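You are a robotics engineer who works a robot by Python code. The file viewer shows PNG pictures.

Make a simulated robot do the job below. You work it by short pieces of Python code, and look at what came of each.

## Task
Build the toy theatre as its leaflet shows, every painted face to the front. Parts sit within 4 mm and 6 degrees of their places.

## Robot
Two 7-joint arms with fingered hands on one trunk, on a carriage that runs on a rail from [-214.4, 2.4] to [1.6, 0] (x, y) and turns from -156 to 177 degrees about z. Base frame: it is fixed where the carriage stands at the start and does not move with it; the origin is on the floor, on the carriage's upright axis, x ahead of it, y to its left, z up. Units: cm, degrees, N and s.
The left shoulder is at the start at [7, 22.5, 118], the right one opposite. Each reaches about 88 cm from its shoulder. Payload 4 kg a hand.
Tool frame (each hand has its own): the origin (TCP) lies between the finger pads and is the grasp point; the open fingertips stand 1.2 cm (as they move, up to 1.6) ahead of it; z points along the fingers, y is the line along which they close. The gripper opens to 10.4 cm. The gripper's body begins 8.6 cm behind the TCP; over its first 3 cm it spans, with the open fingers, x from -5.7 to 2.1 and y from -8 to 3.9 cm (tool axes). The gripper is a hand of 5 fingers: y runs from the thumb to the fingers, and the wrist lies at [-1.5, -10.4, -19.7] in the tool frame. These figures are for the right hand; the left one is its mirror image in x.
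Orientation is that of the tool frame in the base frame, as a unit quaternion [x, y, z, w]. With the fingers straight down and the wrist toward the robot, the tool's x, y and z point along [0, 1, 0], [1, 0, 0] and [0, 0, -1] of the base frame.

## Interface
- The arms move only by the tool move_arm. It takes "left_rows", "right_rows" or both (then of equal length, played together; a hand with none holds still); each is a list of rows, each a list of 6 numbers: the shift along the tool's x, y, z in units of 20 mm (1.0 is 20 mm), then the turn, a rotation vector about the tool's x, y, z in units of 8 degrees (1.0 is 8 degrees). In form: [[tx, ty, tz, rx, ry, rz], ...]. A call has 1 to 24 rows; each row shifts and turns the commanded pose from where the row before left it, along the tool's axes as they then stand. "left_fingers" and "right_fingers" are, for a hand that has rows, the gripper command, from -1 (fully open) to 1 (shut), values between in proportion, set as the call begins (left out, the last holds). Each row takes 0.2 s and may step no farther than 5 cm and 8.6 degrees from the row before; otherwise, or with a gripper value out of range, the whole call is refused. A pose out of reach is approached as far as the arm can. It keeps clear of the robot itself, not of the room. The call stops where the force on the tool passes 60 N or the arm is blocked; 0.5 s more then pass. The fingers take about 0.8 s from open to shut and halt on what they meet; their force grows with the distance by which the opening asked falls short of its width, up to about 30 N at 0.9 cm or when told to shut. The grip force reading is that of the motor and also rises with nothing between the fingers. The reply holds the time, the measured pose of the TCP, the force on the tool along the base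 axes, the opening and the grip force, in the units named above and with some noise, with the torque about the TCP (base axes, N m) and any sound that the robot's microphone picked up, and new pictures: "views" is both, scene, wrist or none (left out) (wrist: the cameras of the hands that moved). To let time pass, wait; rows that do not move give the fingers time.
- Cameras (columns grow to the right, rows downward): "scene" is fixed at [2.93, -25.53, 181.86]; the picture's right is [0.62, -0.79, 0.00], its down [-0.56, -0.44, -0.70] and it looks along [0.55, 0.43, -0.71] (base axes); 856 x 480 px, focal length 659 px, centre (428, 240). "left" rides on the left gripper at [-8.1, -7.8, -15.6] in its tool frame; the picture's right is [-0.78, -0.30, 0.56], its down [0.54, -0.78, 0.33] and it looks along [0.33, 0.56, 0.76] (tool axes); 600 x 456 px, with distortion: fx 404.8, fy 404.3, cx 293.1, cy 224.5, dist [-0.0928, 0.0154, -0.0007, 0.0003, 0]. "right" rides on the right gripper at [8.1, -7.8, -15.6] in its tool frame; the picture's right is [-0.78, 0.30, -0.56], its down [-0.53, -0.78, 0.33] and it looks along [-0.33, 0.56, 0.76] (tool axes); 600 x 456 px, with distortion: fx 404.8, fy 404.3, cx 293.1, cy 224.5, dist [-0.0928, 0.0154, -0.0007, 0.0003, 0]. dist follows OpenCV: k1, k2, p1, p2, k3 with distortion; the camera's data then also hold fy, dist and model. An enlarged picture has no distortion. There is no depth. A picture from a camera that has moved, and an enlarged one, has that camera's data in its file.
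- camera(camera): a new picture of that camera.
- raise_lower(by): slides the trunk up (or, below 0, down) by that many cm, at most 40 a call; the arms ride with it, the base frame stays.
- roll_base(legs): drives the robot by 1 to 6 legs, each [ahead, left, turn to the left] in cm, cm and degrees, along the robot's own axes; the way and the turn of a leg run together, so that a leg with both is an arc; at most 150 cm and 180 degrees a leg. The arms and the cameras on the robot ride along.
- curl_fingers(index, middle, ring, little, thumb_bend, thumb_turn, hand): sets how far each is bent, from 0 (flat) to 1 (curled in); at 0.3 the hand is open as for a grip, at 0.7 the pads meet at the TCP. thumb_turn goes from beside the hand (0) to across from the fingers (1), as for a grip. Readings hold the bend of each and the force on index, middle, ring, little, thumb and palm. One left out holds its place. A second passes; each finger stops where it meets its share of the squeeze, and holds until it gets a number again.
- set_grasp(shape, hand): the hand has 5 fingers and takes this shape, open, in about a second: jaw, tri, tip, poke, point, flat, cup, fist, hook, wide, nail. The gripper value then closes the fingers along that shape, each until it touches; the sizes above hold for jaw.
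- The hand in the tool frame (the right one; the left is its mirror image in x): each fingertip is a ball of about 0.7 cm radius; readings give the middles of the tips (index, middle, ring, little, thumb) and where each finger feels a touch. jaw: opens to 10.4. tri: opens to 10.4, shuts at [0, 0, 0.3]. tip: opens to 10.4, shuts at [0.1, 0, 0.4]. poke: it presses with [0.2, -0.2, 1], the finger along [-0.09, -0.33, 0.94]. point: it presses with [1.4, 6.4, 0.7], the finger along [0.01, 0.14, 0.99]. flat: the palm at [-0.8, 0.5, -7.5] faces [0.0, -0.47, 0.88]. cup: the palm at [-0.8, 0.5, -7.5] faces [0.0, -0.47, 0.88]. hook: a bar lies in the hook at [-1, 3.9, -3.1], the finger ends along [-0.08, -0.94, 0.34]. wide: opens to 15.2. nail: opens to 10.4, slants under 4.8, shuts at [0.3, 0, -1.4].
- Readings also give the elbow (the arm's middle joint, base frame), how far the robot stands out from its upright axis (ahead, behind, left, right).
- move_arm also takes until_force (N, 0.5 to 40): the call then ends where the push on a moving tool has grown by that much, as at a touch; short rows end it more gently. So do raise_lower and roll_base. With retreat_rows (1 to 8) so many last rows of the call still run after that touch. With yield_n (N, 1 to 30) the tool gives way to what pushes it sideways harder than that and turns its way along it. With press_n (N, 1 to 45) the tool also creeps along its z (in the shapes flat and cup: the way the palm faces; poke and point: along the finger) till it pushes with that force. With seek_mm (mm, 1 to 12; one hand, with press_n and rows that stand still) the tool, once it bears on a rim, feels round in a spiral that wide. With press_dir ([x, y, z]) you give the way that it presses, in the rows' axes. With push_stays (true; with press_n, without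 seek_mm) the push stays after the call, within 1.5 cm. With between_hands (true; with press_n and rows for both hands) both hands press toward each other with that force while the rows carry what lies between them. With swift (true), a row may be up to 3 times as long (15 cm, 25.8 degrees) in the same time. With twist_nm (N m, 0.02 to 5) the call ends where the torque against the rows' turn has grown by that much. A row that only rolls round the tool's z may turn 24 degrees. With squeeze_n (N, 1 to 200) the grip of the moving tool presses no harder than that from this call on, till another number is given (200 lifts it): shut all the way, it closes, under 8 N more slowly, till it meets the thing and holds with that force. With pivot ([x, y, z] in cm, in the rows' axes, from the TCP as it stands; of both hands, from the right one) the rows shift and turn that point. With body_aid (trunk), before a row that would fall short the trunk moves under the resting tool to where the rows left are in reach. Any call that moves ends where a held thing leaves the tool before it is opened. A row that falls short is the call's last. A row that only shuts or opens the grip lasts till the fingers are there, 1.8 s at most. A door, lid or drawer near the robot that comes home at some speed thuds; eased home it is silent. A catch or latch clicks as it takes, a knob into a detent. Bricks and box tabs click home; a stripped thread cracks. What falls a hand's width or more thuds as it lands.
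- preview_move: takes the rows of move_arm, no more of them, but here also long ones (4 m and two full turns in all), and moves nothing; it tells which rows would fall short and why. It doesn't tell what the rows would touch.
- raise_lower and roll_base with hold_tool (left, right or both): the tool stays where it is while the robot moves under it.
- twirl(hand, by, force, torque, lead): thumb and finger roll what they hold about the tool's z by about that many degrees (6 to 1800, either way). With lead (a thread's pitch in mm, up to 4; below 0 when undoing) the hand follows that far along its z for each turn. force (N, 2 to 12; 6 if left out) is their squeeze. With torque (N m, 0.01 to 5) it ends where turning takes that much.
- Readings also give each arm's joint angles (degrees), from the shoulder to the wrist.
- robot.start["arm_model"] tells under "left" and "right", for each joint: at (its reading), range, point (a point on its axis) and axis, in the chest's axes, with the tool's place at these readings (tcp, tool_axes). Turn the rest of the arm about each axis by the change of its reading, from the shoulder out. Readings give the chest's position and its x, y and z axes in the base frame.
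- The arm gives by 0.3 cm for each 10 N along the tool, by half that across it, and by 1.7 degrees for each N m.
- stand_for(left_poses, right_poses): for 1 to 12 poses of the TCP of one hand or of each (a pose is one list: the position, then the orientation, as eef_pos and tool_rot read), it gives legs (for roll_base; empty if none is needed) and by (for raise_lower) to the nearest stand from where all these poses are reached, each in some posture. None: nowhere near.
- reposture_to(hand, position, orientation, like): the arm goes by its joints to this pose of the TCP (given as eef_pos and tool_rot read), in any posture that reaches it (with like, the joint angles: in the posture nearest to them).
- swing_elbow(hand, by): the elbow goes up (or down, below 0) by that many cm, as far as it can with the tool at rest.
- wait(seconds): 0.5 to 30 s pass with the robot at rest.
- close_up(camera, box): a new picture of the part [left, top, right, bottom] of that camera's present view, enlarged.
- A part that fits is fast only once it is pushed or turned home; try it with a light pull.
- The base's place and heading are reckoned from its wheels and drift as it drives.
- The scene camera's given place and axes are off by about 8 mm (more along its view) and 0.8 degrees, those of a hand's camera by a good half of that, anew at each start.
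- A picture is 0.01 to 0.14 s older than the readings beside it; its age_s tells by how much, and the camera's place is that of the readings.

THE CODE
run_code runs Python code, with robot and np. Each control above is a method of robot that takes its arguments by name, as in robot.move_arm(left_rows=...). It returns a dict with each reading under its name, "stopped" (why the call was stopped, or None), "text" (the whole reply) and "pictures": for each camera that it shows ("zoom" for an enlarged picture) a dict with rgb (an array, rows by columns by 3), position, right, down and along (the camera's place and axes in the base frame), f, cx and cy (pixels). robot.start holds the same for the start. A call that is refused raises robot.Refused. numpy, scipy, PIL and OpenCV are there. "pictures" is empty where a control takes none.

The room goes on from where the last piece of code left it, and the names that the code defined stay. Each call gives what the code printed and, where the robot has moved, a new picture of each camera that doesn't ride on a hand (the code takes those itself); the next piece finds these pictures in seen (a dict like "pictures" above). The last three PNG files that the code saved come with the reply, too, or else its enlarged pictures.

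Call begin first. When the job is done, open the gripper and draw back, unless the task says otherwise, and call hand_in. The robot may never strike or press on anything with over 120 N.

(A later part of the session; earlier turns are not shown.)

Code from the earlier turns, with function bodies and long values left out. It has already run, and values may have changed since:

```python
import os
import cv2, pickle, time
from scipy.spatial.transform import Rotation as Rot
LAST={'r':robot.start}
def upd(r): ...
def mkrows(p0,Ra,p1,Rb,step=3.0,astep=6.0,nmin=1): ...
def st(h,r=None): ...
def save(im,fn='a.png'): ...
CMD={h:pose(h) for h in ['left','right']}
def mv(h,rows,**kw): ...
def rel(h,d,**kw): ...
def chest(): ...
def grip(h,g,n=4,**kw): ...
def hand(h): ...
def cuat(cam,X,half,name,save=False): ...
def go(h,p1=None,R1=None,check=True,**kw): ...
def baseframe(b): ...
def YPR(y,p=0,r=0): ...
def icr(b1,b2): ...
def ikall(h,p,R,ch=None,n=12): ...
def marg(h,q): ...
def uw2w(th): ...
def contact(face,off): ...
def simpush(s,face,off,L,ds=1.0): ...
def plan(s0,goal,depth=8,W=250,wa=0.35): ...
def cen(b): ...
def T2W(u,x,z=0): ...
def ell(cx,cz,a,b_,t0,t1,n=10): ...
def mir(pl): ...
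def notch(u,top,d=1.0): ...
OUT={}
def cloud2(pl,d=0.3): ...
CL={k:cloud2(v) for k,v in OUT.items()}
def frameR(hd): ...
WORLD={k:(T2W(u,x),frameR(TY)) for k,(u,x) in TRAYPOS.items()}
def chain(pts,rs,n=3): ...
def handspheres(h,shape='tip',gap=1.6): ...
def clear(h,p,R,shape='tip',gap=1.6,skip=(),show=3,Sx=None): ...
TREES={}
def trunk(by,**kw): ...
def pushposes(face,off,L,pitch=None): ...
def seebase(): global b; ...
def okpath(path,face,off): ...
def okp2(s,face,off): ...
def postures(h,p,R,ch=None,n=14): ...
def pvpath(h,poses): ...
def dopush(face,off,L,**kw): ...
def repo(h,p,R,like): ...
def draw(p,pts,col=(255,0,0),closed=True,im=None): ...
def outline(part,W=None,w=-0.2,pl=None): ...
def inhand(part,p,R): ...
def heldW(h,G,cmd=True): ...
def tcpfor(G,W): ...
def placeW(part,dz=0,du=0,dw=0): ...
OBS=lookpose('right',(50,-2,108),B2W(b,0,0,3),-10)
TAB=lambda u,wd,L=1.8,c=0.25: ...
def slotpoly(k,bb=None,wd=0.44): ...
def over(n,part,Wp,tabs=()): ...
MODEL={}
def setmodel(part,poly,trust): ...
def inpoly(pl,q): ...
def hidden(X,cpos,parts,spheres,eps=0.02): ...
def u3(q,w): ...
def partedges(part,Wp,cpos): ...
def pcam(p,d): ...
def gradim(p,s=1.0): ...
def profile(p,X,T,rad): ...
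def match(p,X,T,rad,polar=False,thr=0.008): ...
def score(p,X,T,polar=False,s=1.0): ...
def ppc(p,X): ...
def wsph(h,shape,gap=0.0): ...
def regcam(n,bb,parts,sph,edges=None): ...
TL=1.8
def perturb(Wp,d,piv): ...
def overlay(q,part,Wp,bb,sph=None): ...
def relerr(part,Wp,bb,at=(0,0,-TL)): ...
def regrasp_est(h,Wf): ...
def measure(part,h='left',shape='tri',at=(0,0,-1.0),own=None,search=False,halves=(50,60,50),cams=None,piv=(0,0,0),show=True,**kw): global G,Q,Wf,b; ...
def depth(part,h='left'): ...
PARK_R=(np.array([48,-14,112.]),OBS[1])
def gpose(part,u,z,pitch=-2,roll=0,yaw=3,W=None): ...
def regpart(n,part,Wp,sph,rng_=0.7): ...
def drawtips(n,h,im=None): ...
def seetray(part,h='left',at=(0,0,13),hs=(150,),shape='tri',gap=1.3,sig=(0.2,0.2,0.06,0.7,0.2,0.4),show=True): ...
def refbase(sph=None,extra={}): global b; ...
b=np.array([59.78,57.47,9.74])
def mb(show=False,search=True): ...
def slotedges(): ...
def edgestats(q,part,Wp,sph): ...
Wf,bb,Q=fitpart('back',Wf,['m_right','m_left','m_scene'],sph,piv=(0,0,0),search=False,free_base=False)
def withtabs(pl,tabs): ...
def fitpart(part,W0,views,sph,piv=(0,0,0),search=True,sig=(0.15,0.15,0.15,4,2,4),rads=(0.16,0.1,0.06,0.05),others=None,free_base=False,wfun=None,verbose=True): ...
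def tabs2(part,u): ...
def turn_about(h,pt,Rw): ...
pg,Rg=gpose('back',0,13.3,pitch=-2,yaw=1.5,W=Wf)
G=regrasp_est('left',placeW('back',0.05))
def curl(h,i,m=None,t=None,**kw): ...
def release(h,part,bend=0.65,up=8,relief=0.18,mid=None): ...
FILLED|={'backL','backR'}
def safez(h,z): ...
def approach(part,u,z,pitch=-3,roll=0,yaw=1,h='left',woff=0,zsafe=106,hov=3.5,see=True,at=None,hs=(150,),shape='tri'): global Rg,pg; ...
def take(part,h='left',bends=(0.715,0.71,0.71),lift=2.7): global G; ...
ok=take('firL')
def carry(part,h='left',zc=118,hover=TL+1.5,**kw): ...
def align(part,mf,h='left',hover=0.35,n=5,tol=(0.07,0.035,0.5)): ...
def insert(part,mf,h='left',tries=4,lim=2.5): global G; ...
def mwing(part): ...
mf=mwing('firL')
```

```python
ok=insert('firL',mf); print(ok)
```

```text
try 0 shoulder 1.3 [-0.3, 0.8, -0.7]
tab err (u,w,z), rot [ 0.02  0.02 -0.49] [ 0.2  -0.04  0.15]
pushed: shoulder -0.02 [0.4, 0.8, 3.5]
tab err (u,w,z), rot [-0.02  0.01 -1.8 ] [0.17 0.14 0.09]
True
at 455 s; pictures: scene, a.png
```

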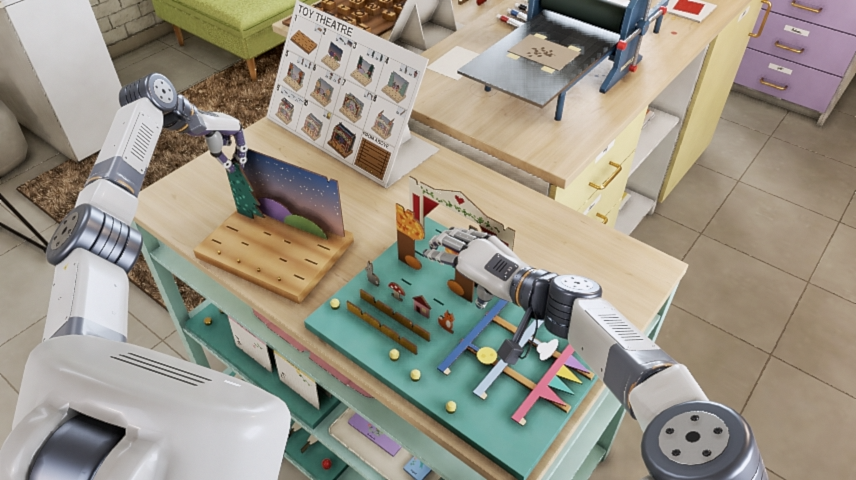

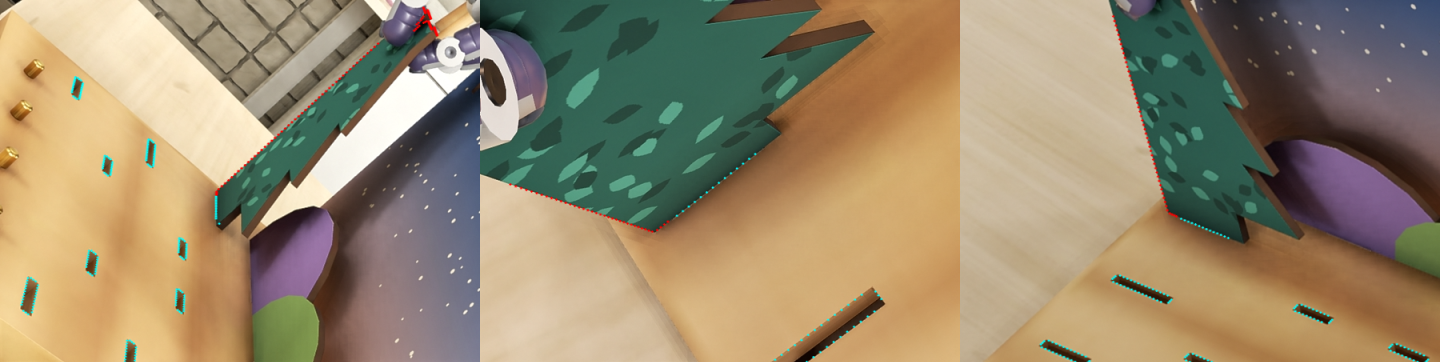

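```python
print(st('left')); hand('left')
release('left','firL',bend=0.655,up=10); FILLED.add('firL'); SE=slotedges(); hand('left')
go('right',*PARK_R,verbose=False)
ok=approach('firR',0.25,13.6,woff=-0.12,at=(0,0,12),zsafe=108); print(ok)
```

```text
left p=[60.22 67.45 98.17] ypr=[-2.11 -0.02 -5.27] F=[0.4 0.8 3.5] gap=0.19 gf=9.6 J=[73, 58, -39, 29, 80, -72, -39] stop=None
left fingers gap 0.19 bend [0.68, 0.71, 1.0, 1.0, 0.7, 1.0] tips [[-0.75, 0.92, 0.43], [1.0, 0.52, 0.2], [2.47, -0.45, -6.53], [3.75, -0.59, -6.92], [-0.08, -0.71, 0.25]] ff [4.7, 5.6, 0.1, 0.1, 10.2, 0.1] gf 9.6
left p=[ 60.36  67.48 108.28] ypr=[-2.12  0.15 -5.27] F=[-0.7 -0.9 -0.1] gap=1.41 gf=0.0 J=[92, 55, -42, 20, 70, -82, -40] stop=None
left fingers gap 1.41 bend [0.65, 0.65, 1.0, 1.0, 0.66, 1.0] tips [[-0.67, 1.41, 0.47], [1.14, 1.41, 0.4], [2.47, -0.45, -6.53], [3.75, -0.59, -6.92], [0.22, -1.41, 0.25]] ff [0.0, 0.1, 0.1, 0.1, 0.0, 0.0] gf 0.0
fit d [ 0.03 -0.03  0.    0.07 -0.02 -0.04] ['l 153:0.04']
firR shift at grip [-0.08 -0.19  0.  ]
left p=[74.28 17.67 97.92] ypr=[ 0.65 -2.67  0.07] F=[-0.3  0.2 -0.2] gap=1.41 gf=0.0 J=[74, 28, -62, 72, 44, -73, 39] stop=None
[0.1, 0.0, 0.1, 0.0, 0.1, 0.0]
True
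at 469 s; pictures: scene, a.png
```

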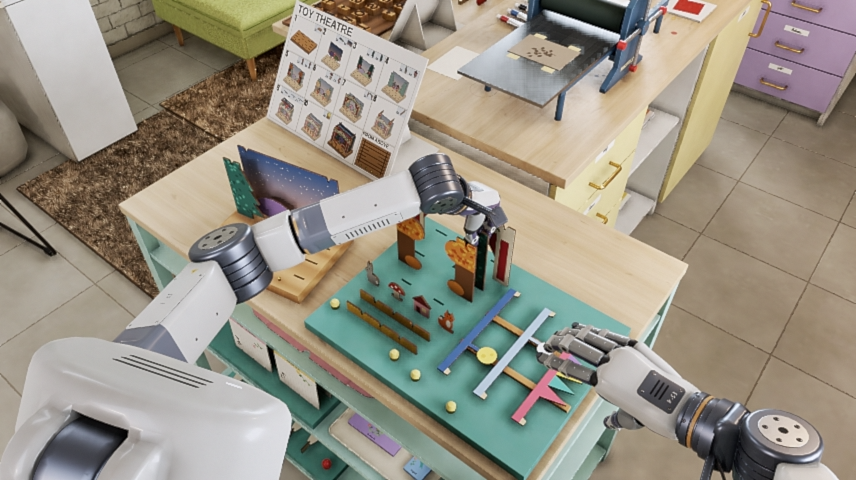

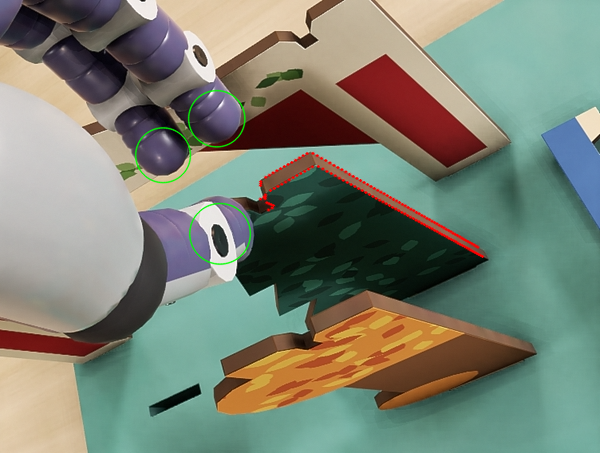

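```python
def take(part,h='left',bends=(0.712,0.71,0.712),lift=2.7,pre=(0.688,0.688,0.688)):
    global G
    go(h,pg,Rg,verbose=False)
    curl(h,*pre); hand(h); curl(h,*bends); upd(robot.wait(seconds=0.5)); print(st(h)); hand(h)
    G=inhand(part,*CMD[h]); del WORLD[part]
    r=rel(h,[0,0,lift],step=0.45,until_force=8,verbose=False); hand(h); return not r['stopped']
def doplace(part,mf,first):
    go('right',*OBS,verbose=False); refbase(wsph('left','tri'),{part:heldW('left',G)})
    first()
    go('left',*tcpfor(G,placeW(part,TL+1.3)),step=0.4,astep=1.5); mf(True)
    return align(part,mf)
ok=take('firR')
if ok:
    carry('firR'); mf=mwing('firR')
    print(doplace('firR',mf,lambda:measure('firR',own=(0,0,0),at=(0,0,2),search=True,piv=(0.25,0,13.6),halves=(70,80,70),sig=(0.2,0.15,0.2,2.5,3,5))))
    mf(show=True)
```

```text
left fingers gap 0.66 bend [0.68, 0.68, 1.0, 1.0, 0.69, 1.0] tips [[-0.6, 0.95, 0.43], [1.18, 0.97, 0.52], [2.47, -0.45, -6.53], [3.75, -0.59, -6.92], [0.14, -1.09, 0.34]] ff [0.0, 0.1, 0.0, 0.1, 0.0, 0.1] gf 0.0
left p=[74.25 17.68 97.9 ] ypr=[ 0.65 -2.67  0.07] F=[ 0.8 -0.1 -0.1] gap=0.05 gf=5.8 J=[74, 28, -62, 71, 45, -73, 39] stop=None
left fingers gap 0.05 bend [0.71, 0.7, 1.0, 1.0, 0.7, 1.0] tips [[-0.46, 0.61, 0.32], [1.11, 0.75, 0.31], [2.47, -0.45, -6.53], [3.75, -0.59, -6.92], [0.17, -0.9, 0.36]] ff [3.1, 2.8, 0.0, 0.0, 5.9, 0.0] gf 5.8
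left fingers gap 0.01 bend [0.7, 0.71, 1.0, 1.0, 0.7, 1.0] tips [[-0.6, 0.59, 0.34], [1.11, 0.55, 0.19], [2.47, -0.45, -6.53], [3.75, -0.59, -6.92], [-0.16, -0.78, 0.28]] ff [8.3, 4.5, 0.0, 0.0, 12.7, 0.0] gf 12.2
left p=[ 63.57  47.64 101.67] ypr=[10.54 -3.11  0.2 ] F=[-0.4  0.2  0.1] gap=0.01 gf=13.1 J=[64, 65, -49, 85, 61, -69, 26] stop=None
base [59.82 57.47  9.72] 246 0.06 mm
fit d [ 0.22 -0.21  0.35  3.27  3.38  6.96] ['r 171:0.04 139:0.03', 'l 147:0.02 47:0.07', 's 163:0.07 134:0.05']
tab err (u,w,z), rot [-0.73  0.58  1.92] [3.27 3.38 6.95]
left p=[ 63.84  47.85 101.07] ypr=[ 3.89  0.12 -3.57] F=[-0.2 -0.2  0.6] gap=0.01 gf=13.1 J=[65, 64, -48, 78, 70, -69, 13] stop=None
tab err (u,w,z), rot [ 0.09 -0.08  1.38] [ 0.04 -0.07  0.29]
tab err (u,w,z), rot [0.04 0.05 0.27] [ 0.11 -0.02 -0.23]
tab err (u,w,z), rot [-0.18 -0.07  0.35] [-0.11  0.46  0.33]
tab err (u,w,z), rot [0.04 0.06 0.35] [ 0.12  0.01 -0.16]
tab err (u,w,z), rot [0.03 0.05 0.35] [ 0.11  0.01 -0.15]
tab err (u,w,z), rot [-0.   -0.15  0.34] [-0.35 -0.25  0.31]
False
tab err (u,w,z), rot [-0.   -0.15  0.35] [-0.34 -0.26  0.35]
at 493 s; pictures: scene, a.png
```

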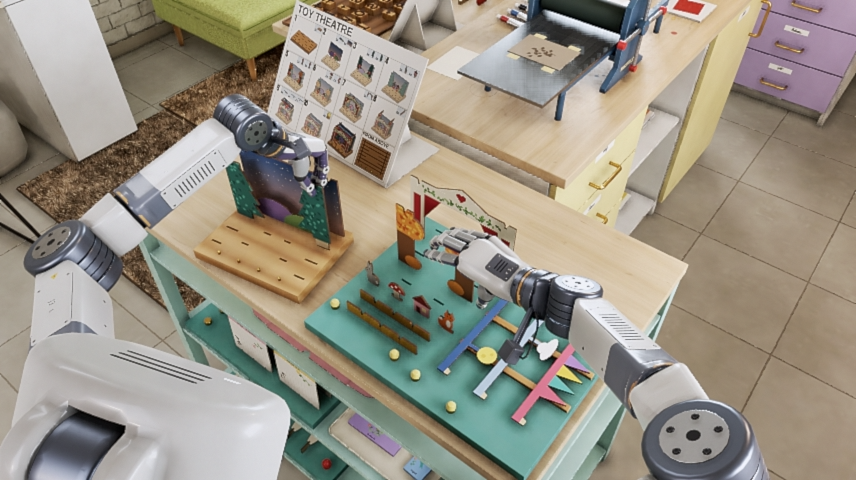

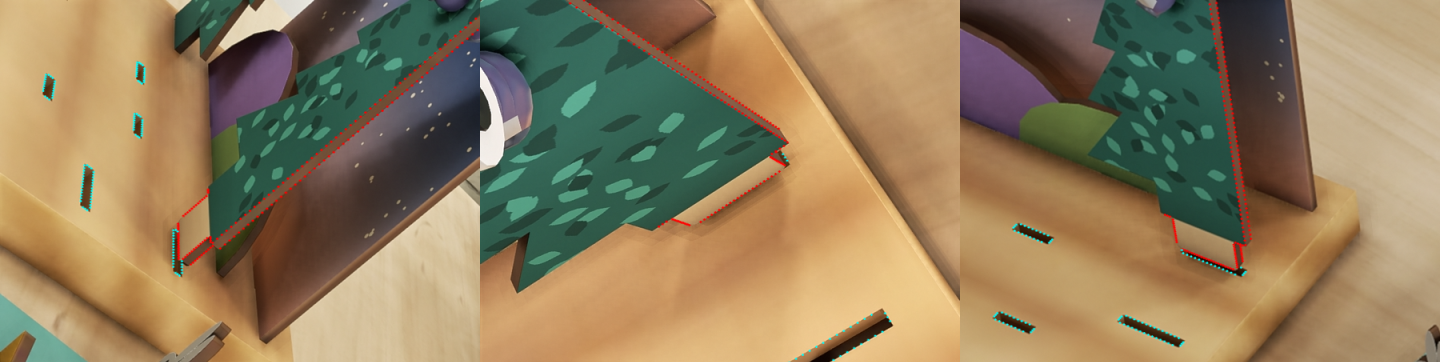

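```python
def align(part,mf,h='left',hover=0.3,n=6,tol=(0.08,0.035,0.6),back=0.9):
    for i in range(n):
        p1,R1=tcpfor(G,placeW(part,TL+hover)); p0,Ra=CMD[h]
        rows=mkrows(p0,Ra,p1+[0,0,back],R1,0.5,1.5,2)+[[0]*6]+mkrows(p1+[0,0,back],R1,p1,R1,0.18)+[[0]*6]
        mv(h,rows[:24]); 
        if len(rows)>24: mv(h,rows[24:])
        mf(search=(i==0)); e,a=relerr(part,Wf,b)
        if i>0 and abs(e[0])<tol[0] and abs(e[1])<tol[1] and abs(a[2])<tol[2] and abs(a[0])<1 and abs(a[1])<1: return True
    return False
def insert(part,mf,h='left',tries=4,lim=2.5):
    global G
    for k in range(tries):
        e,a=relerr(part,Wf,b); r=rel(h,[0,0,-e[2]-0.55],step=0.12,until_force=lim,verbose=False); d=depth(part,h); print('try',k,'shoulder',d,LAST['r'][h+'_contact_force'])
        G0=G; mf(search=True); e,a=relerr(part,Wf,b)
        if e[2]<-0.25: break
        rel(h,[0,0,0.6],verbose=False); upd(robot.wait(seconds=0.5)); mf(search=True)
        align(part,mf,h,n=4)
    else: return False
    r=go(h,*tcpfor(G,placeW(part,-0.25)),step=0.2,until_force=5,verbose=False); print('pushed: shoulder',depth(part,h),LAST['r'][h+'_contact_force'])
    G=regrasp_est(h,placeW(part,max(0,depth(part,h)))); mf(search=False,show=True)
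    return relerr(part,Wf,b)[0][2]<-TL+0.1
print(align('firR',mf)); ok=insert('firR',mf); print(ok)
```

```text
tab err (u,w,z), rot [-0.05  0.18  0.28] [ 0.25  0.1  -0.03]
tab err (u,w,z), rot [ 0.02 -0.01  0.33] [ 0.15  0.02 -0.13]
True
try 0 shoulder 1.2 [-0.9, 0.1, -0.6]
tab err (u,w,z), rot [ 0.01  0.01 -0.53] [ 0.25  0.13 -0.08]
pushed: shoulder 0.1 [0.1, 0.4, 3.6]
tab err (u,w,z), rot [ 0.    0.03 -1.7 ] [-0.05  0.01 -0.22]
True
at 501 s; pictures: scene, a.png
```

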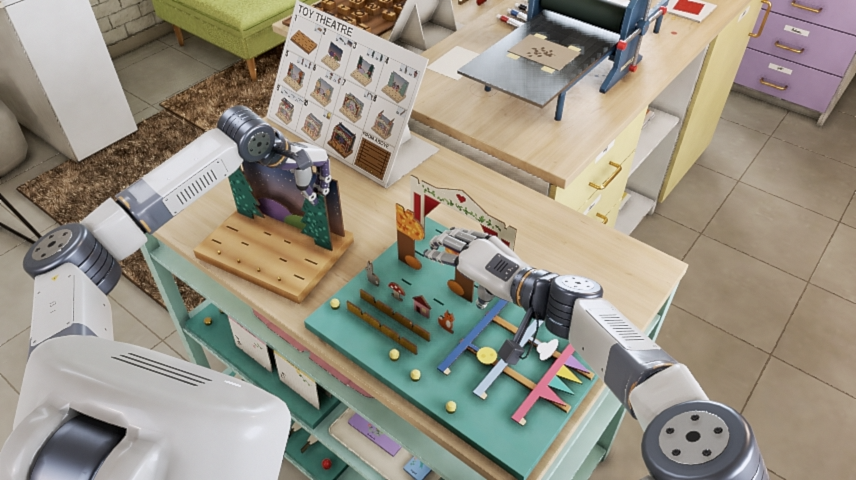

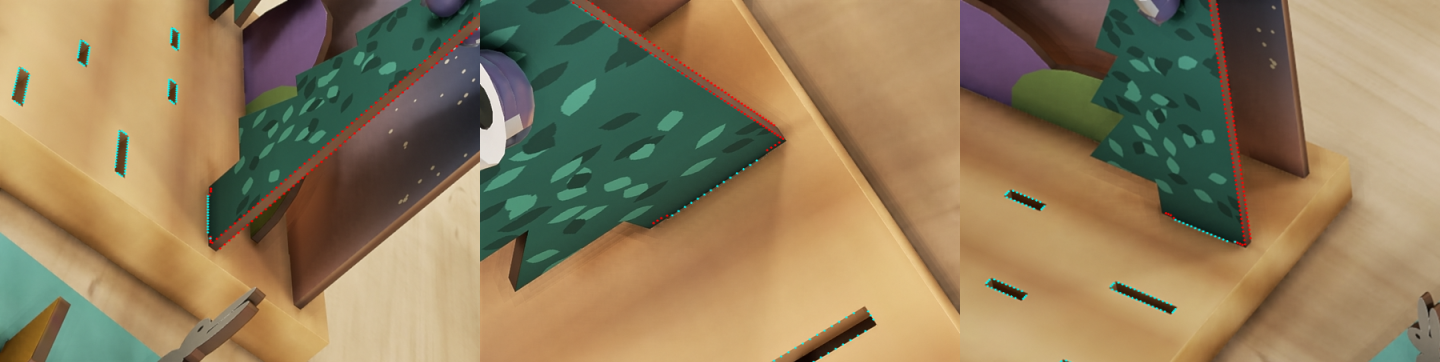

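```python
release('left','firR',bend=0.655,up=10); FILLED.add('firR'); SE=slotedges()
go('right',*PARK_R,verbose=False)
def tryg(part,u,z,shape,pitch,roll,extraW={},gap=1.3):
    sv=dict(WORLD)
    a=clear('left',*gpose(part,u,z,pitch,roll,0),shape,gap,[part],1)
    WORLD.update(extraW)
    c=min(clear('left',*gpose(part,u,z,pitch,roll,0,W=placeW(part,dz)),shape,gap,[part],1) for dz in (0,2,4))
    WORLD.clear();WORLD.update(sv); return a[0][0][:2],c[0][0],c[1]
for part,u,z,ex in [('rabbit',-0.1,2.2,{}),('house',0,3.3,{'rabbit':placeW('rabbit')})]:
  for shape in ['tri','tip']:
    for pitch in [-3,-10]:
      for roll in [0,15,25]:
        print(part,shape,pitch,roll,*tryg(part,u,z,shape,pitch,roll,ex))
```

```text
left p=[ 63.91  48.08 107.98] ypr=[ 3.47  0.52 -3.79] F=[ 0.  -0.7  0.2] gap=1.38 gf=0.0 J=[74, 61, -47, 74, 71, -79, 11] stop=None
rabbit tri -3 0 (1.17, 'rail2') (-1.0, 'firL', [4.1, 2.2, -8.9]) 85.88
rabbit tri -3 15 (1.11, 'rail2') (-0.2, 'hills', [0.9, 4.2, -3.3]) 85.74
rabbit tri -3 25 (1.06, 'rail2') (-0.17, 'hills', [0.9, 4.2, -3.3]) 85.61
rabbit tri -10 0 (0.9, 'rail2') (-0.21, 'firL', [2.7, 2.3, -3.7]) 85.71
rabbit tri -10 15 (0.84, 'rail2') (0.33, 'hills', [0.9, 3.8, -2.5]) 85.71
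rabbit tri -10 25 (0.76, 'rail2') (0.33, 'hills', [0.9, 3.8, -2.5]) 85.73
rabbit tip -3 0 (1.17, 'rail2') (-1.0, 'firL', [4.1, 2.2, -8.9]) 85.88
rabbit tip -3 15 (1.11, 'rail2') (-0.02, 'firL', [4.4, 1.7, -4.8]) 85.88
rabbit tip -3 25 (1.06, 'rail2') (0.53, 'hills', [-0.7, 3.3, -3.4]) 85.88
rabbit tip -10 0 (0.9, 'rail2') (-0.21, 'firL', [2.7, 2.3, -3.7]) 85.71
rabbit tip -10 15 (0.84, 'rail2') (0.57, 'firL', [4.4, 1.7, -4.8]) 85.71
rabbit tip -10 25 (0.76, 'rail2') (1.03, 'hills', [-0.6, 3.0, -2.6]) 85.73
house tri -3 0 (1.75, 'rail2') (0.89, 'firR', [-1.0, 2.7, -1.6]) 86.98
house tri -3 15 (1.74, 'rail2') (0.11, 'firR', [-1.2, 3.3, -6.6]) 86.84
house tri -3 25 (1.71, 'rail2') (-1.06, 'firR', [-0.7, 2.2, -8.9]) 86.71
house tri -10 0 (1.57, 'rail2') (0.9, 'firR', [-1.0, 2.7, -1.6]) 86.81
house tri -10 15 (1.56, 'rail2') (-0.08, 'firR', [-1.1, 3.3, -4.9]) 86.81
house tri -10 25 (1.53, 'rail2') (-0.78, 'firR', [-1.2, 3.3, -6.6]) 86.83
house tip -3 0 (1.75, 'rail2') (1.26, 'hills', [-0.3, 2.5, -0.9]) 86.98
house tip -3 15 (1.74, 'rail2') (0.18, 'firR', [-0.7, 2.2, -8.9]) 86.98
house tip -3 25 (1.71, 'rail2') (-1.06, 'firR', [-0.7, 2.2, -8.9]) 86.98
house tip -10 0 (1.57, 'rail2') (1.46, 'firR', [-0.4, 2.8, -1.7]) 86.81
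house tip -10 15 (1.56, 'rail2') (0.1, 'firR', [-1.0, 3.3, -6.6]) 86.81
house tip -10 25 (1.53, 'rail2') (-0.76, 'firR', [-1.0, 3.3, -6.6]) 86.83
at 508 s; pictures: scene
```

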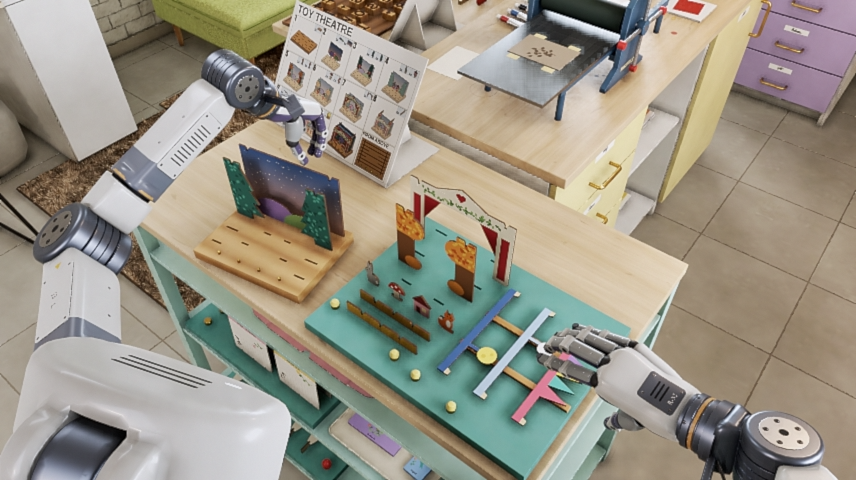

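```python
def selfclear(part,u,z,shape,pitch,roll):
    p,R=gpose(part,u,z,pitch,roll,0); Sx=handspheres('left',shape,0.4); Sx=Sx[Sx[:,2]<-2.4]
    sv=dict(WORLD); WORLD.clear(); WORLD[part]=sv[part]; c=clear('left',p,R,Sx=Sx,show=1)[0][0][0]; WORLD.clear(); WORLD.update(sv); return c
def contacts(part,u,z,roll,shape):
    xs=[0.0] if shape=='tip' else [-0.58,0.05,1.12]; a=np.radians(roll); cnt=np.array(OUT[part],np.float32)
    return min(cv2.pointPolygonTest(cnt,(float(u-x*np.cos(a)),float(z+x*np.sin(a))),True) for x in xs)
def searchg(part,ex,us,zs,rolls,shapes=('tri',),pitches=(-3,),top=4):
    out=[]
    for shape in shapes:
      for roll in rolls:
        for u in us:
          for z in zs:
            m=contacts(part,u,z,roll,shape)
            if m<0.4: continue
            for pitch in pitches:
                a,c,low=tryg(part,u,z,shape,pitch,roll,ex); s_=selfclear(part,u,z,shape,pitch,roll)
                out.append((round(min(a[0],c[0],s_+0.3,m*1.5),2),shape,round(u,2),round(z,2),pitch,roll,'margin',round(m,2),a,c[:2],s_))
    out.sort(key=lambda q:-q[0])
    for o_ in out[:top]: print(part,*o_)
searchg('rabbit',{},np.arange(-0.6,0.5,0.2),np.arange(1.8,3.4,0.2),[15,25,32,40],pitches=(-3,-6))
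searchg('rabbit',{},np.arange(-1,0.1,0.2),np.arange(2.4,3.9,0.2),[15,25,32],shapes=('tip',))
ex={'rabbit':placeW('rabbit')}
searchg('house',ex,[0,0.25],[2.6,3,3.4],[-8,0,5],top=2)
ex={k:placeW(k) for k in ['rabbit','house','treeL','treeR']}
searchg('fox',ex,np.arange(-0.6,0.7,0.2),np.arange(1.6,3.6,0.3),[25,35,45,55],shapes=('tri','tip'))
ex['fox']=placeW('fox')
searchg('mush',ex,np.arange(-0.4,0.7,0.2),[2.9,3.1,3.3],[-35,-25,-15,-8],shapes=('tri','tip'))
```

```text
rabbit 0.15 tri -0.2 2.6 -6 32 margin 0.45 (1.14, 'rail2') (0.15, 'hills') 0.67
rabbit 0.15 tri 0.4 2.4 -6 40 margin 0.42 (0.93, 'rail2') (0.15, 'hills') 0.77
rabbit 0.12 tri 0.2 2.4 -6 25 margin 0.48 (1.06, 'rail2') (0.12, 'hills') 0.44
rabbit 0.12 tri -0.2 2.6 -6 40 margin 0.44 (1.08, 'rail2') (0.12, 'hills') 0.67
rabbit 0.77 tip -0.6 3.8 -3 25 margin 0.54 (2.11, 'rail2') (0.77, 'firL') 0.51
rabbit 0.77 tip -0.6 3.8 -3 32 margin 0.54 (2.07, 'rail2') (0.88, 'hills') 0.47
rabbit 0.64 tip -0.4 3.8 -3 25 margin 0.43 (2.08, 'rail2') (0.9, 'hills') 0.52
rabbit 0.64 tip -0.4 3.8 -3 32 margin 0.43 (2.04, 'rail2') (0.88, 'hills') 0.54
house 0.93 tri 0 3.4 -3 -8 margin 0.62 (1.81, 'rail2') (0.98, 'rabbit') 1.74
house 0.91 tri 0.25 3.4 -3 -8 margin 0.67 (1.81, 'rail2') (0.91, 'firR') 1.71
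fox 0.76 tip 0.4 3.4 -3 45 margin 0.51 (2.15, 'rail2') (0.78, 'rabbit') 0.84
fox 0.74 tip 0.4 3.1 -3 45 margin 0.53 (2.06, 'rail2') (0.74, 'rabbit') 0.67
fox 0.72 tip 0.2 3.1 -3 45 margin 0.71 (1.98, 'rail2') (0.72, 'rabbit') 0.51
fox 0.72 tip 0.6 2.2 -3 45 margin 0.48 (1.99, 'rail2') (0.72, 'rabbit') 0.59
mush 0.3 tip -0.4 3.3 -3 -15 margin 0.72 (0.3, 'rabbit') (0.45, 'treeR') 2.0
mush 0.28 tip -0.2 3.3 -3 -15 margin 0.75 (0.34, 'rabbit') (0.28, 'treeR') 1.91
mush 0.16 tip -0.2 3.1 -3 -15 margin 0.89 (0.16, 'rabbit') (0.31, 'treeR') 1.73
mush 0.16 tip -0.4 2.9 -3 -8 margin 0.63 (0.65, 'rabbit') (0.16, 'treeR') 1.64
at 508 s; pictures: none, as the robot has not moved
```

```python
def union(shapes,zcut=0.42):
    S_=200; im=np.zeros((1500,1200),np.uint8); f=lambda pts:(np.array(pts)*[S_,-S_]+[600,1400]).round().astype(np.int32)
    for s_ in shapes: cv2.fillPoly(im,[f(s_)],255)
    c=max(cv2.findContours(im,cv2.RETR_EXTERNAL,cv2.CHAIN_APPROX_NONE)[0],key=len); c=cv2.approxPolyDP(c,5,True)[:,0]
    pl=(c-[600,1400])/[S_,-S_]; pl[np.abs(pl[:,1])<0.04,1]=0; return [tuple(q) for q in pl]
E_=lambda cx,cz,a,b_:ell(cx,cz,a,b_,0,360,25); foot=[(-1.3,0),(1.3,0),(1.3,.4),(-1.3,.4)]
OUT['rabbit']=union([foot,E_(0,1.55,1.48,1.3),E_(-0.9,3.25,.86,.74),E_(-0.8,4.75,.28,1.15),E_(-0.25,4.7,.28,1.15),[(-1,2.2),(-0.1,2.2),(-0.1,4),(-1,4)]])
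OUT['fox']=union([foot,E_(0.2,1.9,1.03,1.6),E_(0.33,4.0,1.03,.85),E_(-1.2,1.55,.8,1.35),[(-.6,4.3),(0.1,4.6),(-0.25,5.5)],[(.55,4.6),(1.25,4.3),(0.8,5.5)]])
OUT['mush']=[(-1.3,0),(1.3,0),(1.3,.4),(.6,.4),(.6,2.25)]+ell(0,2.25,2,1.8,0,180,9)+[(-.6,2.25),(-.6,.4),(-1.3,.4)]
OUT['house']=[(-1.7,0),(1.7,0),(1.7,3.0),(2.2,3.0),(0,5.2),(-2.2,3.0),(-1.7,3.0)]
for k in ['rabbit','fox','mush','house']:
    CL[k]=cloud2(OUT[k]); TREES.pop(k,None); setmodel(k,withtabs(OUT[k],[(0,1.8)]),lambda u,z:z<4.2); print(k,len(MODEL[k]['P']),(MODEL[k]['P'][:,1]<0).sum())
upd(robot.set_grasp(shape='tip',hand='left')); grip('left',1.5,squeeze_n=8); hand('left')
print(tryg('rabbit',-0.8,3.4,'tip',-3,28,gap=1.5),selfclear('rabbit',-0.8,3.4,'tip',-3,28))
pg,Rg=gpose('rabbit',-0.8,3.4,-3,28,0)
print(pvpath('left',[(np.r_[pg[:2],108],Rg),(pg,Rg)]))
ok=approach('rabbit',-0.8,3.4,pitch=-3,roll=28,yaw=0,zsafe=108,hov=4.5,at=(0,0,2.5),hs=(90,),shape='tip'); print(ok,LAST['r']['left_elbow'])
cuat('left',pg,80,'t'); save(drawtips('t','left',draw('t',outline('rabbit'))),'b.png')
```

```text
rabbit 94 36
fox 85 36
mush 144 36
house 130 36
left tip gap 1.43 bend [0.64, 0.93, 0.95, 0.96, 0.65, 1.0] tips [[-0.11, 1.38, 0.42], [0.99, -0.4, -4.76], [2.49, -0.66, -5.51], [3.67, -0.81, -6.2], [-0.06, -1.45, 0.34]] ff [0.0, 0.0, 0.1, 0.1, 0.0, 0.0] gf 0.0
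((1.82, 'rail2'), (0.65, 'hills', [-0.6, 3.1, -2.6]), 87.08) 0.27
every row is in reach
fit d [ 0.02 -0.04  0.01 -0.25  0.01  0.15] ['l 56:0.07']
rabbit shift at grip [-0.15 -0.02  0.01]
left p=[62.64 34.45 87.73] ypr=[-1.62 -2.77 28.37] F=[0.2 0.3 0.5] gap=1.43 gf=0.1 J=[60, 51, -71, 99, 24, -76, 41] stop=None
[0.0, 0.0, 0.0, 0.0, 0.0, 0.0]
True [26.91, 47.72, 106.8]
at 520 s; pictures: scene, a.png, b.png
```

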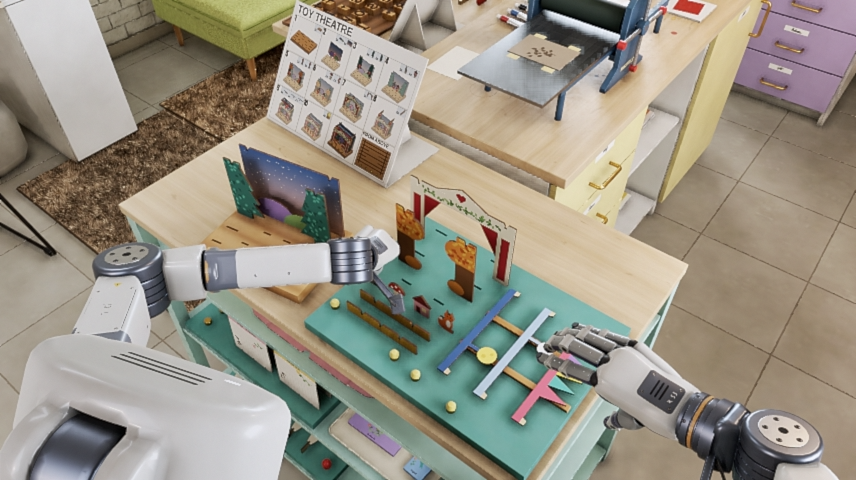

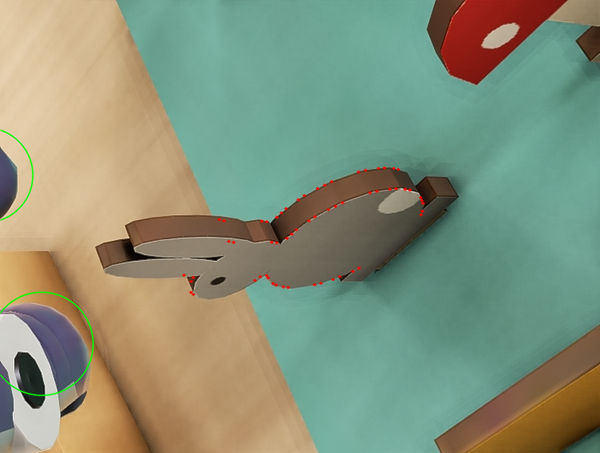

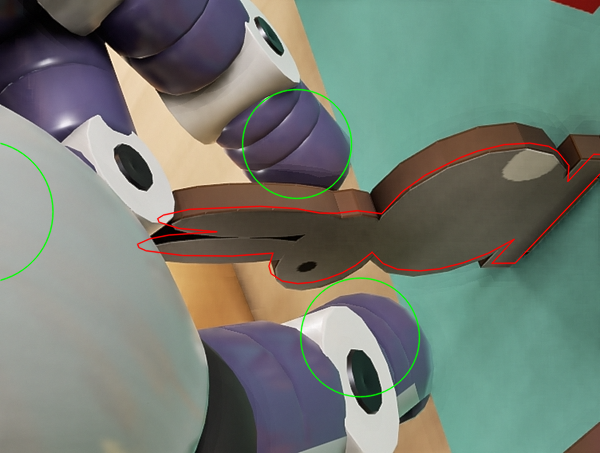

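```python
def take_tip(part,h='left',sq=8,lift=2.7):
    global G
    grip(h,0,7,squeeze_n=sq); print(st(h)); hand(h)
    G=inhand(part,*CMD[h]); del WORLD[part]
    r=rel(h,[0,0,lift],step=0.45,until_force=6,verbose=False); hand(h); return not r['stopped']
def pathclear(h,poses,shape,gap=0.4):
    p0,Ra=CMD[h]; worst=(9,)
    for p,R in poses:
        n=int(np.linalg.norm(p-p0)/1.0)+2
        for t in np.linspace(0,1,n):
            c=clear(h,p0+(p-p0)*t,Ra*Rot.from_rotvec((Ra.inv()*R).as_rotvec()*t),shape,gap,show=1)[0][0]
            worst=min(worst,c)
        p0,Ra=p,R
    return worst
def carry2(part,h='left',zc=106,hover=TL+1.3,front=-4,shape='tip'):
    p1,R1=tcpfor(G,placeW(part,hover)); p2=tcpfor(G,placeW(part,hover+1.5,dw=front))[0]
    P_=[(np.r_[CMD[h][0][:2],zc],CMD[h][1]),(np.r_[p2[:2],zc],R1),(p2,R1),(p1,R1)]
    c=pathclear(h,P_,shape); t=pvpath(h,P_); print(c,t); assert c[0]>0.25 and 'every' in t
    for p,R in P_[:-1]: go(h,p,R,step=2,astep=4,verbose=False)
    go(h,p1,R1,step=0.7,until_force=3)
def mfig(part,gu,gz,shape='tip'):
    def mf(search=False,show=False,big=False): measure(part,shape=shape,own=(0,0,0),at=(0,0,0),search=search,piv=(gu,0,gz),halves=(50,90,50),sig=(0.15,0.12,0.2,6,6,6) if big else (0.1,0.1,0.12,2,2,2),show=show,verbose=big,wfun=lambda X:np.where(X[:,2]>0.45,0.35,1.0))
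    return mf
ok=take_tip('rabbit')
if ok:
    carry2('rabbit'); mf=mfig('rabbit',-0.8,3.4)
    go('right',*OBS,verbose=False); refbase(wsph('left','tip'),{'rabbit':heldW('left',G)})
    mf(True,True,True)
```

```text
left p=[62.65 34.46 87.73] ypr=[-1.62 -2.77 28.37] F=[ 1.2 -0.2 -0.3] gap=0.17 gf=7.8 J=[60, 51, -71, 99, 24, -76, 41] stop=None
left tip gap 0.17 bend [0.69, 1.0, 1.0, 1.0, 0.7, 1.0] tips [[-0.19, 0.81, 0.41], [0.89, -0.32, -5.75], [2.58, -0.63, -6.48], [3.77, -0.58, -7.04], [-0.02, -0.62, 0.33]] ff [7.5, 0.0, 0.0, 0.0, 7.3, 0.1] gf 7.8
left tip gap 0.25 bend [0.69, 1.0, 1.0, 1.0, 0.7, 1.0] tips [[-0.19, 0.81, 0.41], [0.9, -0.19, -5.84], [2.52, -0.4, -6.61], [3.69, -0.58, -7.05], [-0.02, -0.62, 0.33]] ff [6.9, 0.0, 0.0, 0.0, 7.0, 0.0] gf 8.6
(1.59, 'firL', [0.0, 0.9, 0.4]) every row is in reach
left p=[59.12 60.66 91.3 ] ypr=[ 8.18 -2.74 28.39] F=[ 0.2  0.9 -0.4] gap=0.16 gf=7.6 J=[60, 73, -68, 84, 40, -56, 25] stop=None
base [59.82 57.47  9.71] 173 0.06 mm
fit d [ 0.05  0.05  0.3  -1.8  -1.46 -2.66] ['r 124:0.11 147:0.05', 'l 101:0.06 22:0.05', 's 78:0.02']
tab err (u,w,z), rot [ 0.18 -0.15  1.62] [-1.8  -1.46 -2.65]
at 536 s; pictures: scene, a.png
```

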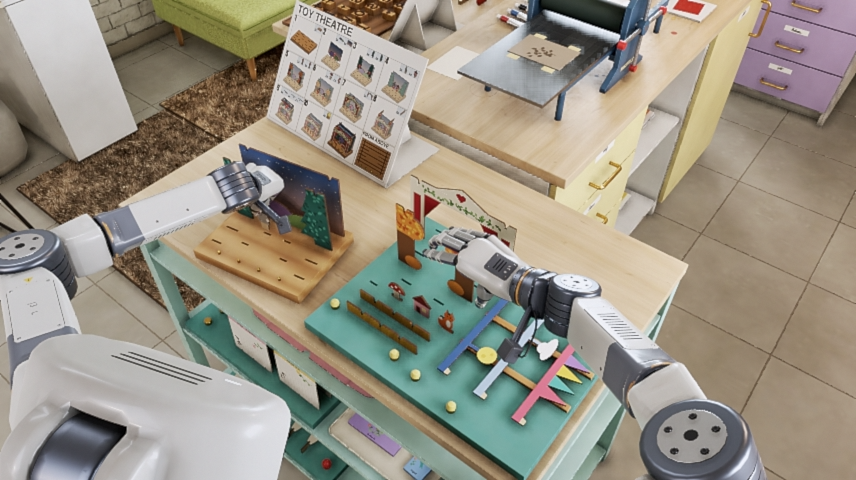

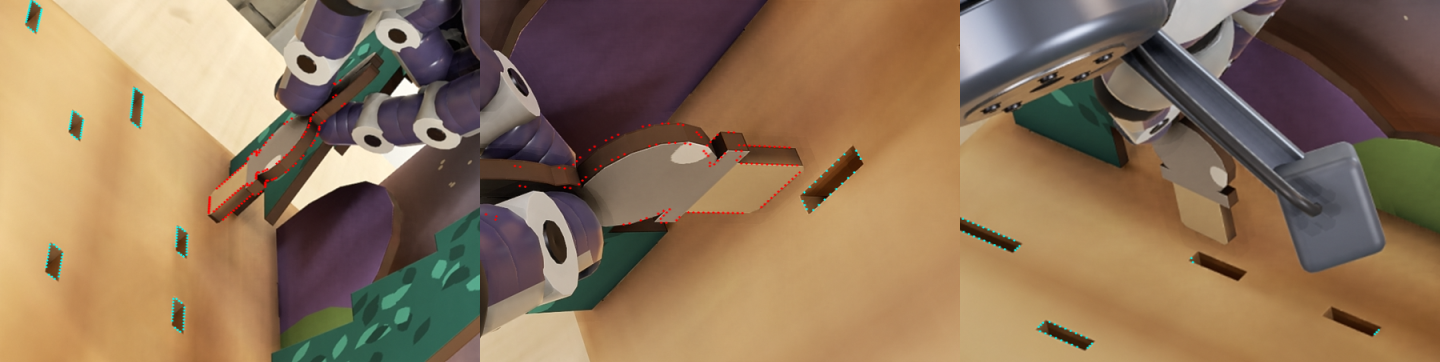

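```python
print(align('rabbit',mf,tol=(0.08,0.035,1.0))); ok=insert('rabbit',mf,lim=2.0); print(ok)
```

```text
tab err (u,w,z), rot [ 0.02 -0.06  0.43] [-0.82 -0.71  0.2 ]
tab err (u,w,z), rot [0.05 0.06 0.29] [ 0.27 -0.43 -0.01]
tab err (u,w,z), rot [0.03 0.11 0.23] [0.62 0.03 0.14]
tab err (u,w,z), rot [-0.03 -0.05  0.26] [-0.32  0.24 -0.19]
tab err (u,w,z), rot [ 0.02 -0.04  0.29] [-0.07 -0.16 -0.24]
tab err (u,w,z), rot [0.08 0.11 0.28] [ 0.46 -0.31  0.37]
False
left p=[59.07 60.6  89.51] ypr=[11.01 -5.32 30.76] F=[ 0.  -0.3  0.7] gap=0.06 gf=8.2 J=[57, 72, -67, 85, 32, -57, 33] stop=stopped in row 6 (left hand): the force on the tool changed by as much as was asked; the commanded pose now lies on the row's line, as far along as the tool got
try 0 shoulder 1.59 [0.0, -0.3, 0.7]
tab err (u,w,z), rot [0.14 0.13 0.  ] [ 1.05 -0.42  0.03]
tab err (u,w,z), rot [0.08 0.07 0.52] [ 0.38 -0.13  0.38]
tab err (u,w,z), rot [0.   0.03 0.29] [ 0.02  0.04 -0.24]
tab err (u,w,z), rot [-0.02  0.01  0.26] [-0.03  0.19 -0.29]
try 1 shoulder 1.26 [0.4, -0.1, 0.4]
tab err (u,w,z), rot [ 0.  -0.  -0.5] [-0.38  0.23 -0.81]
pushed: shoulder -0.1 [0.6, 0.6, 3.4]
tab err (u,w,z), rot [ 0.07  0.   -1.72] [ 0.01 -1.17 -0.04]
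True
at 559 s; pictures: scene, a.png
```

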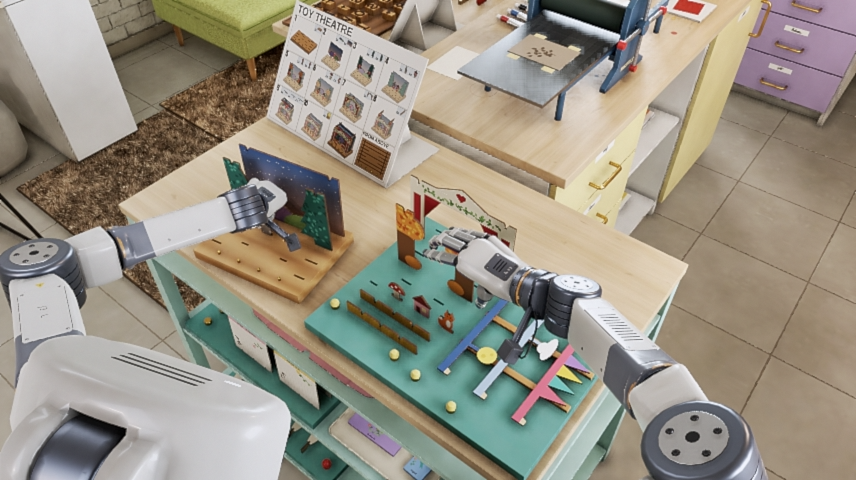

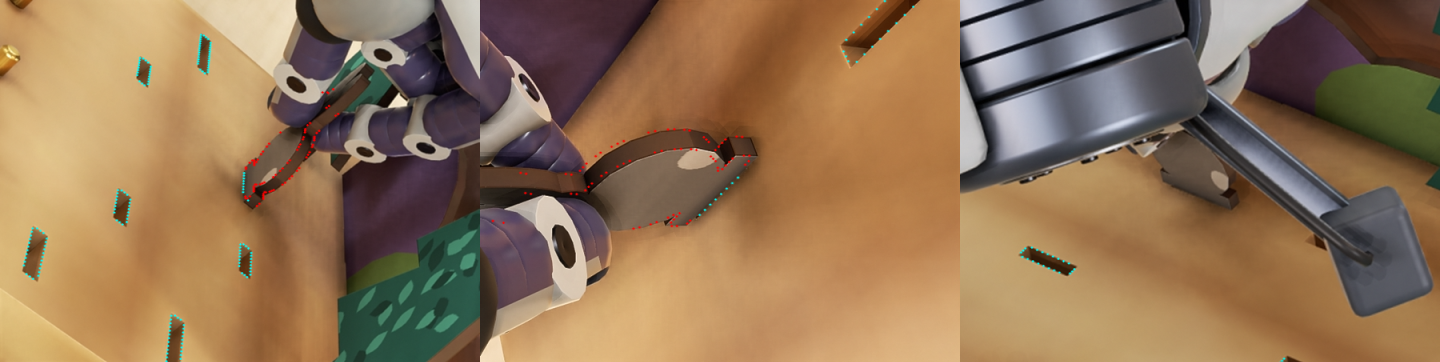

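```python
def release_tip(part,h='left',up=4.2,front=-4,zc=106,gap=1.4):
    global SE
    rel(h,[0,0,0.18],verbose=False); grip(h,gap,5); WORLD[part]=placeW(part)
    r=rel(h,[0,0,up],step=0.7,until_force=2.5,verbose=False); assert not r['stopped']
    p2=CMD[h][0]+baseframe(b)[2]*front+[0,0,1]; P_=[(p2,CMD[h][1]),(np.r_[p2[:2],zc],CMD[h][1])]; print(pathclear(h,P_,'tip',gap))
    for p,R in P_: go(h,p,R,step=2,verbose=False)
    FILLED.add(part); SE=slotedges()
def align(part,mf,h='left',hover=0.3,n=7,tol=(0.09,0.035,0.9),back=0.8):
    global G
    p1,R1=tcpfor(G,placeW(part,TL+hover))
    for i in range(n):
        p0,Ra=CMD[h]
        rows=mkrows(p0,Ra,p1+[0,0,back],R1,0.5,1.5,2)+[[0]*6]+mkrows(p1+[0,0,back],R1,p1,R1,0.18)+[[0]*6]
        mv(h,rows[:24])
        if len(rows)>24: mv(h,rows[24:])
        mf(search=(i==0)); e,a=relerr(part,Wf,b)
        if abs(e[0])<tol[0] and abs(e[1])<tol[1] and abs(a[2])<tol[2] and abs(a[0])<1.2 and abs(a[1])<1.2: return True
        if np.abs(a).max()>0.7: p1,R1=tcpfor(G,placeW(part,TL+hover))
        else: p1=p1-frameR(b[2]).apply(e-[0,0,hover])*(0.65 if np.abs(e[:2]).max()<0.15 else 0.9)
    return False
release_tip('rabbit')
go('right',*PARK_R,verbose=False)
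print(tryg('house',0,3.0,'tip',-4,-4,gap=1.5),selfclear('house',0,3.0,'tip',-4,-4))
ok=approach('house',0,3.0,pitch=-4,roll=-4,yaw=2,zsafe=106,hov=4.5,at=(0,0,2.5),hs=(100,),shape='tip'); print(ok)
```

```text
(0.63, 'rabbit', [0.0, 1.4, 0.4])
((1.47, 'rail2'), (1.12, 'hills', [-0.3, 2.6, -0.9]), 86.65) 0.81
fit d [-0.03 -0.    0.01 -0.06 -0.    0.15] ['l 81:0.03']
house shift at grip [-0.07 -0.12  0.01]
left p=[62.8  21.79 87.41] ypr=[ 1.59 -3.67 -4.11] F=[-0.3 -1.8 -0.7] gap=1.55 gf=0.0 J=[55, 47, -62, 100, 38, -65, 54] stop=None
[0.0, 0.0, 0.1, 0.0, 0.1, 0.0]
True
at 578 s; pictures: scene, a.png
```

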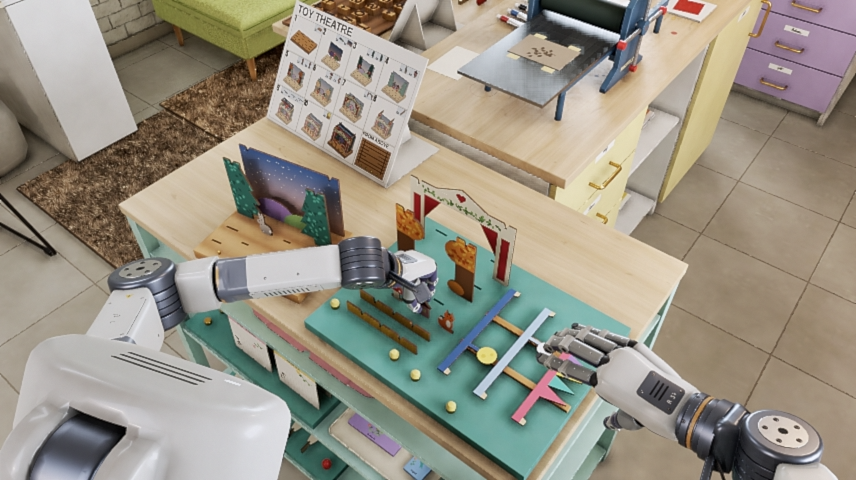

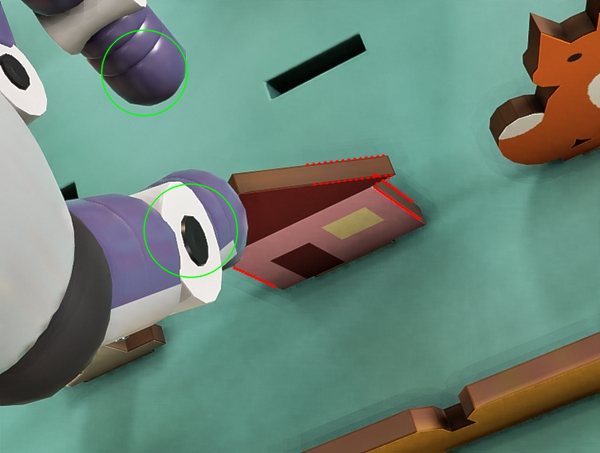

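```python
ok=take_tip('house')
if ok:
    carry2('house'); mf=mfig('house',0,3.0)
    go('right',*OBS,verbose=False); refbase(wsph('left','tip'),{'house':heldW('left',G)})
    mf(True,True,True); os.replace('a.png','b.png')
    if align('house',mf): ok=insert('house',mf,lim=2.0); print(ok)
```

```text
left p=[62.77 21.78 87.42] ypr=[ 1.59 -3.67 -4.11] F=[-0.9  0.   0.7] gap=0.11 gf=7.8 J=[55, 47, -62, 100, 38, -65, 54] stop=None
left tip gap 0.11 bend [0.7, 1.0, 1.0, 1.0, 0.7, 1.0] tips [[-0.11, 0.68, 0.47], [0.81, -0.27, -5.74], [2.43, -0.61, -6.48], [3.75, -0.58, -7.0], [0.05, -0.63, 0.28]] ff [6.3, 0.0, 0.0, 0.1, 7.3, 0.0] gf 7.8
left tip gap 0.11 bend [0.7, 1.0, 1.0, 1.0, 0.7, 1.0] tips [[-0.11, 0.68, 0.47], [0.86, -0.23, -5.86], [2.53, -0.5, -6.61], [3.67, -0.62, -7.09], [0.05, -0.63, 0.28]] ff [6.7, 0.0, 0.0, 0.1, 6.8, 0.0] gf 8.2
(2.26, 'firR', [-0.1, 1.3, -0.0]) every row is in reach
left p=[60.61 55.15 90.94] ypr=[11.6  -3.64 -4.28] F=[-0.2 -0.5  0.7] gap=0.04 gf=7.9 J=[51, 73, -53, 78, 73, -46, 18] stop=None
base [59.82 57.47  9.71] 190 0.06 mm
fit d [ 0.09  0.38  0.18  0.    0.2  -1.24] ['r 149:0.09 129:0.04', 'l 123:0.06 22:0.07', 's 134:0.07 57:0.02']
tab err (u,w,z), rot [0.07 0.38 1.48] [ 0.    0.2  -1.24]
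tab err (u,w,z), rot [ 0.04 -0.04  0.34] [-0.25 -0.16 -0.21]
tab err (u,w,z), rot [ 0.04 -0.03  0.3 ] [-0.23 -0.19 -0.22]
try 0 shoulder 1.12 [-0.3, -0.4, -0.9]
tab err (u,w,z), rot [-0.04 -0.02 -0.66] [ 0.37 -0.13 -0.12]
pushed: shoulder -0.22 [0.4, 0.1, 3.0]
tab err (u,w,z), rot [-0.02  0.03 -1.83] [ 0.74 -0.14 -0.05]
True
at 602 s; pictures: scene, b.png, a.png
```

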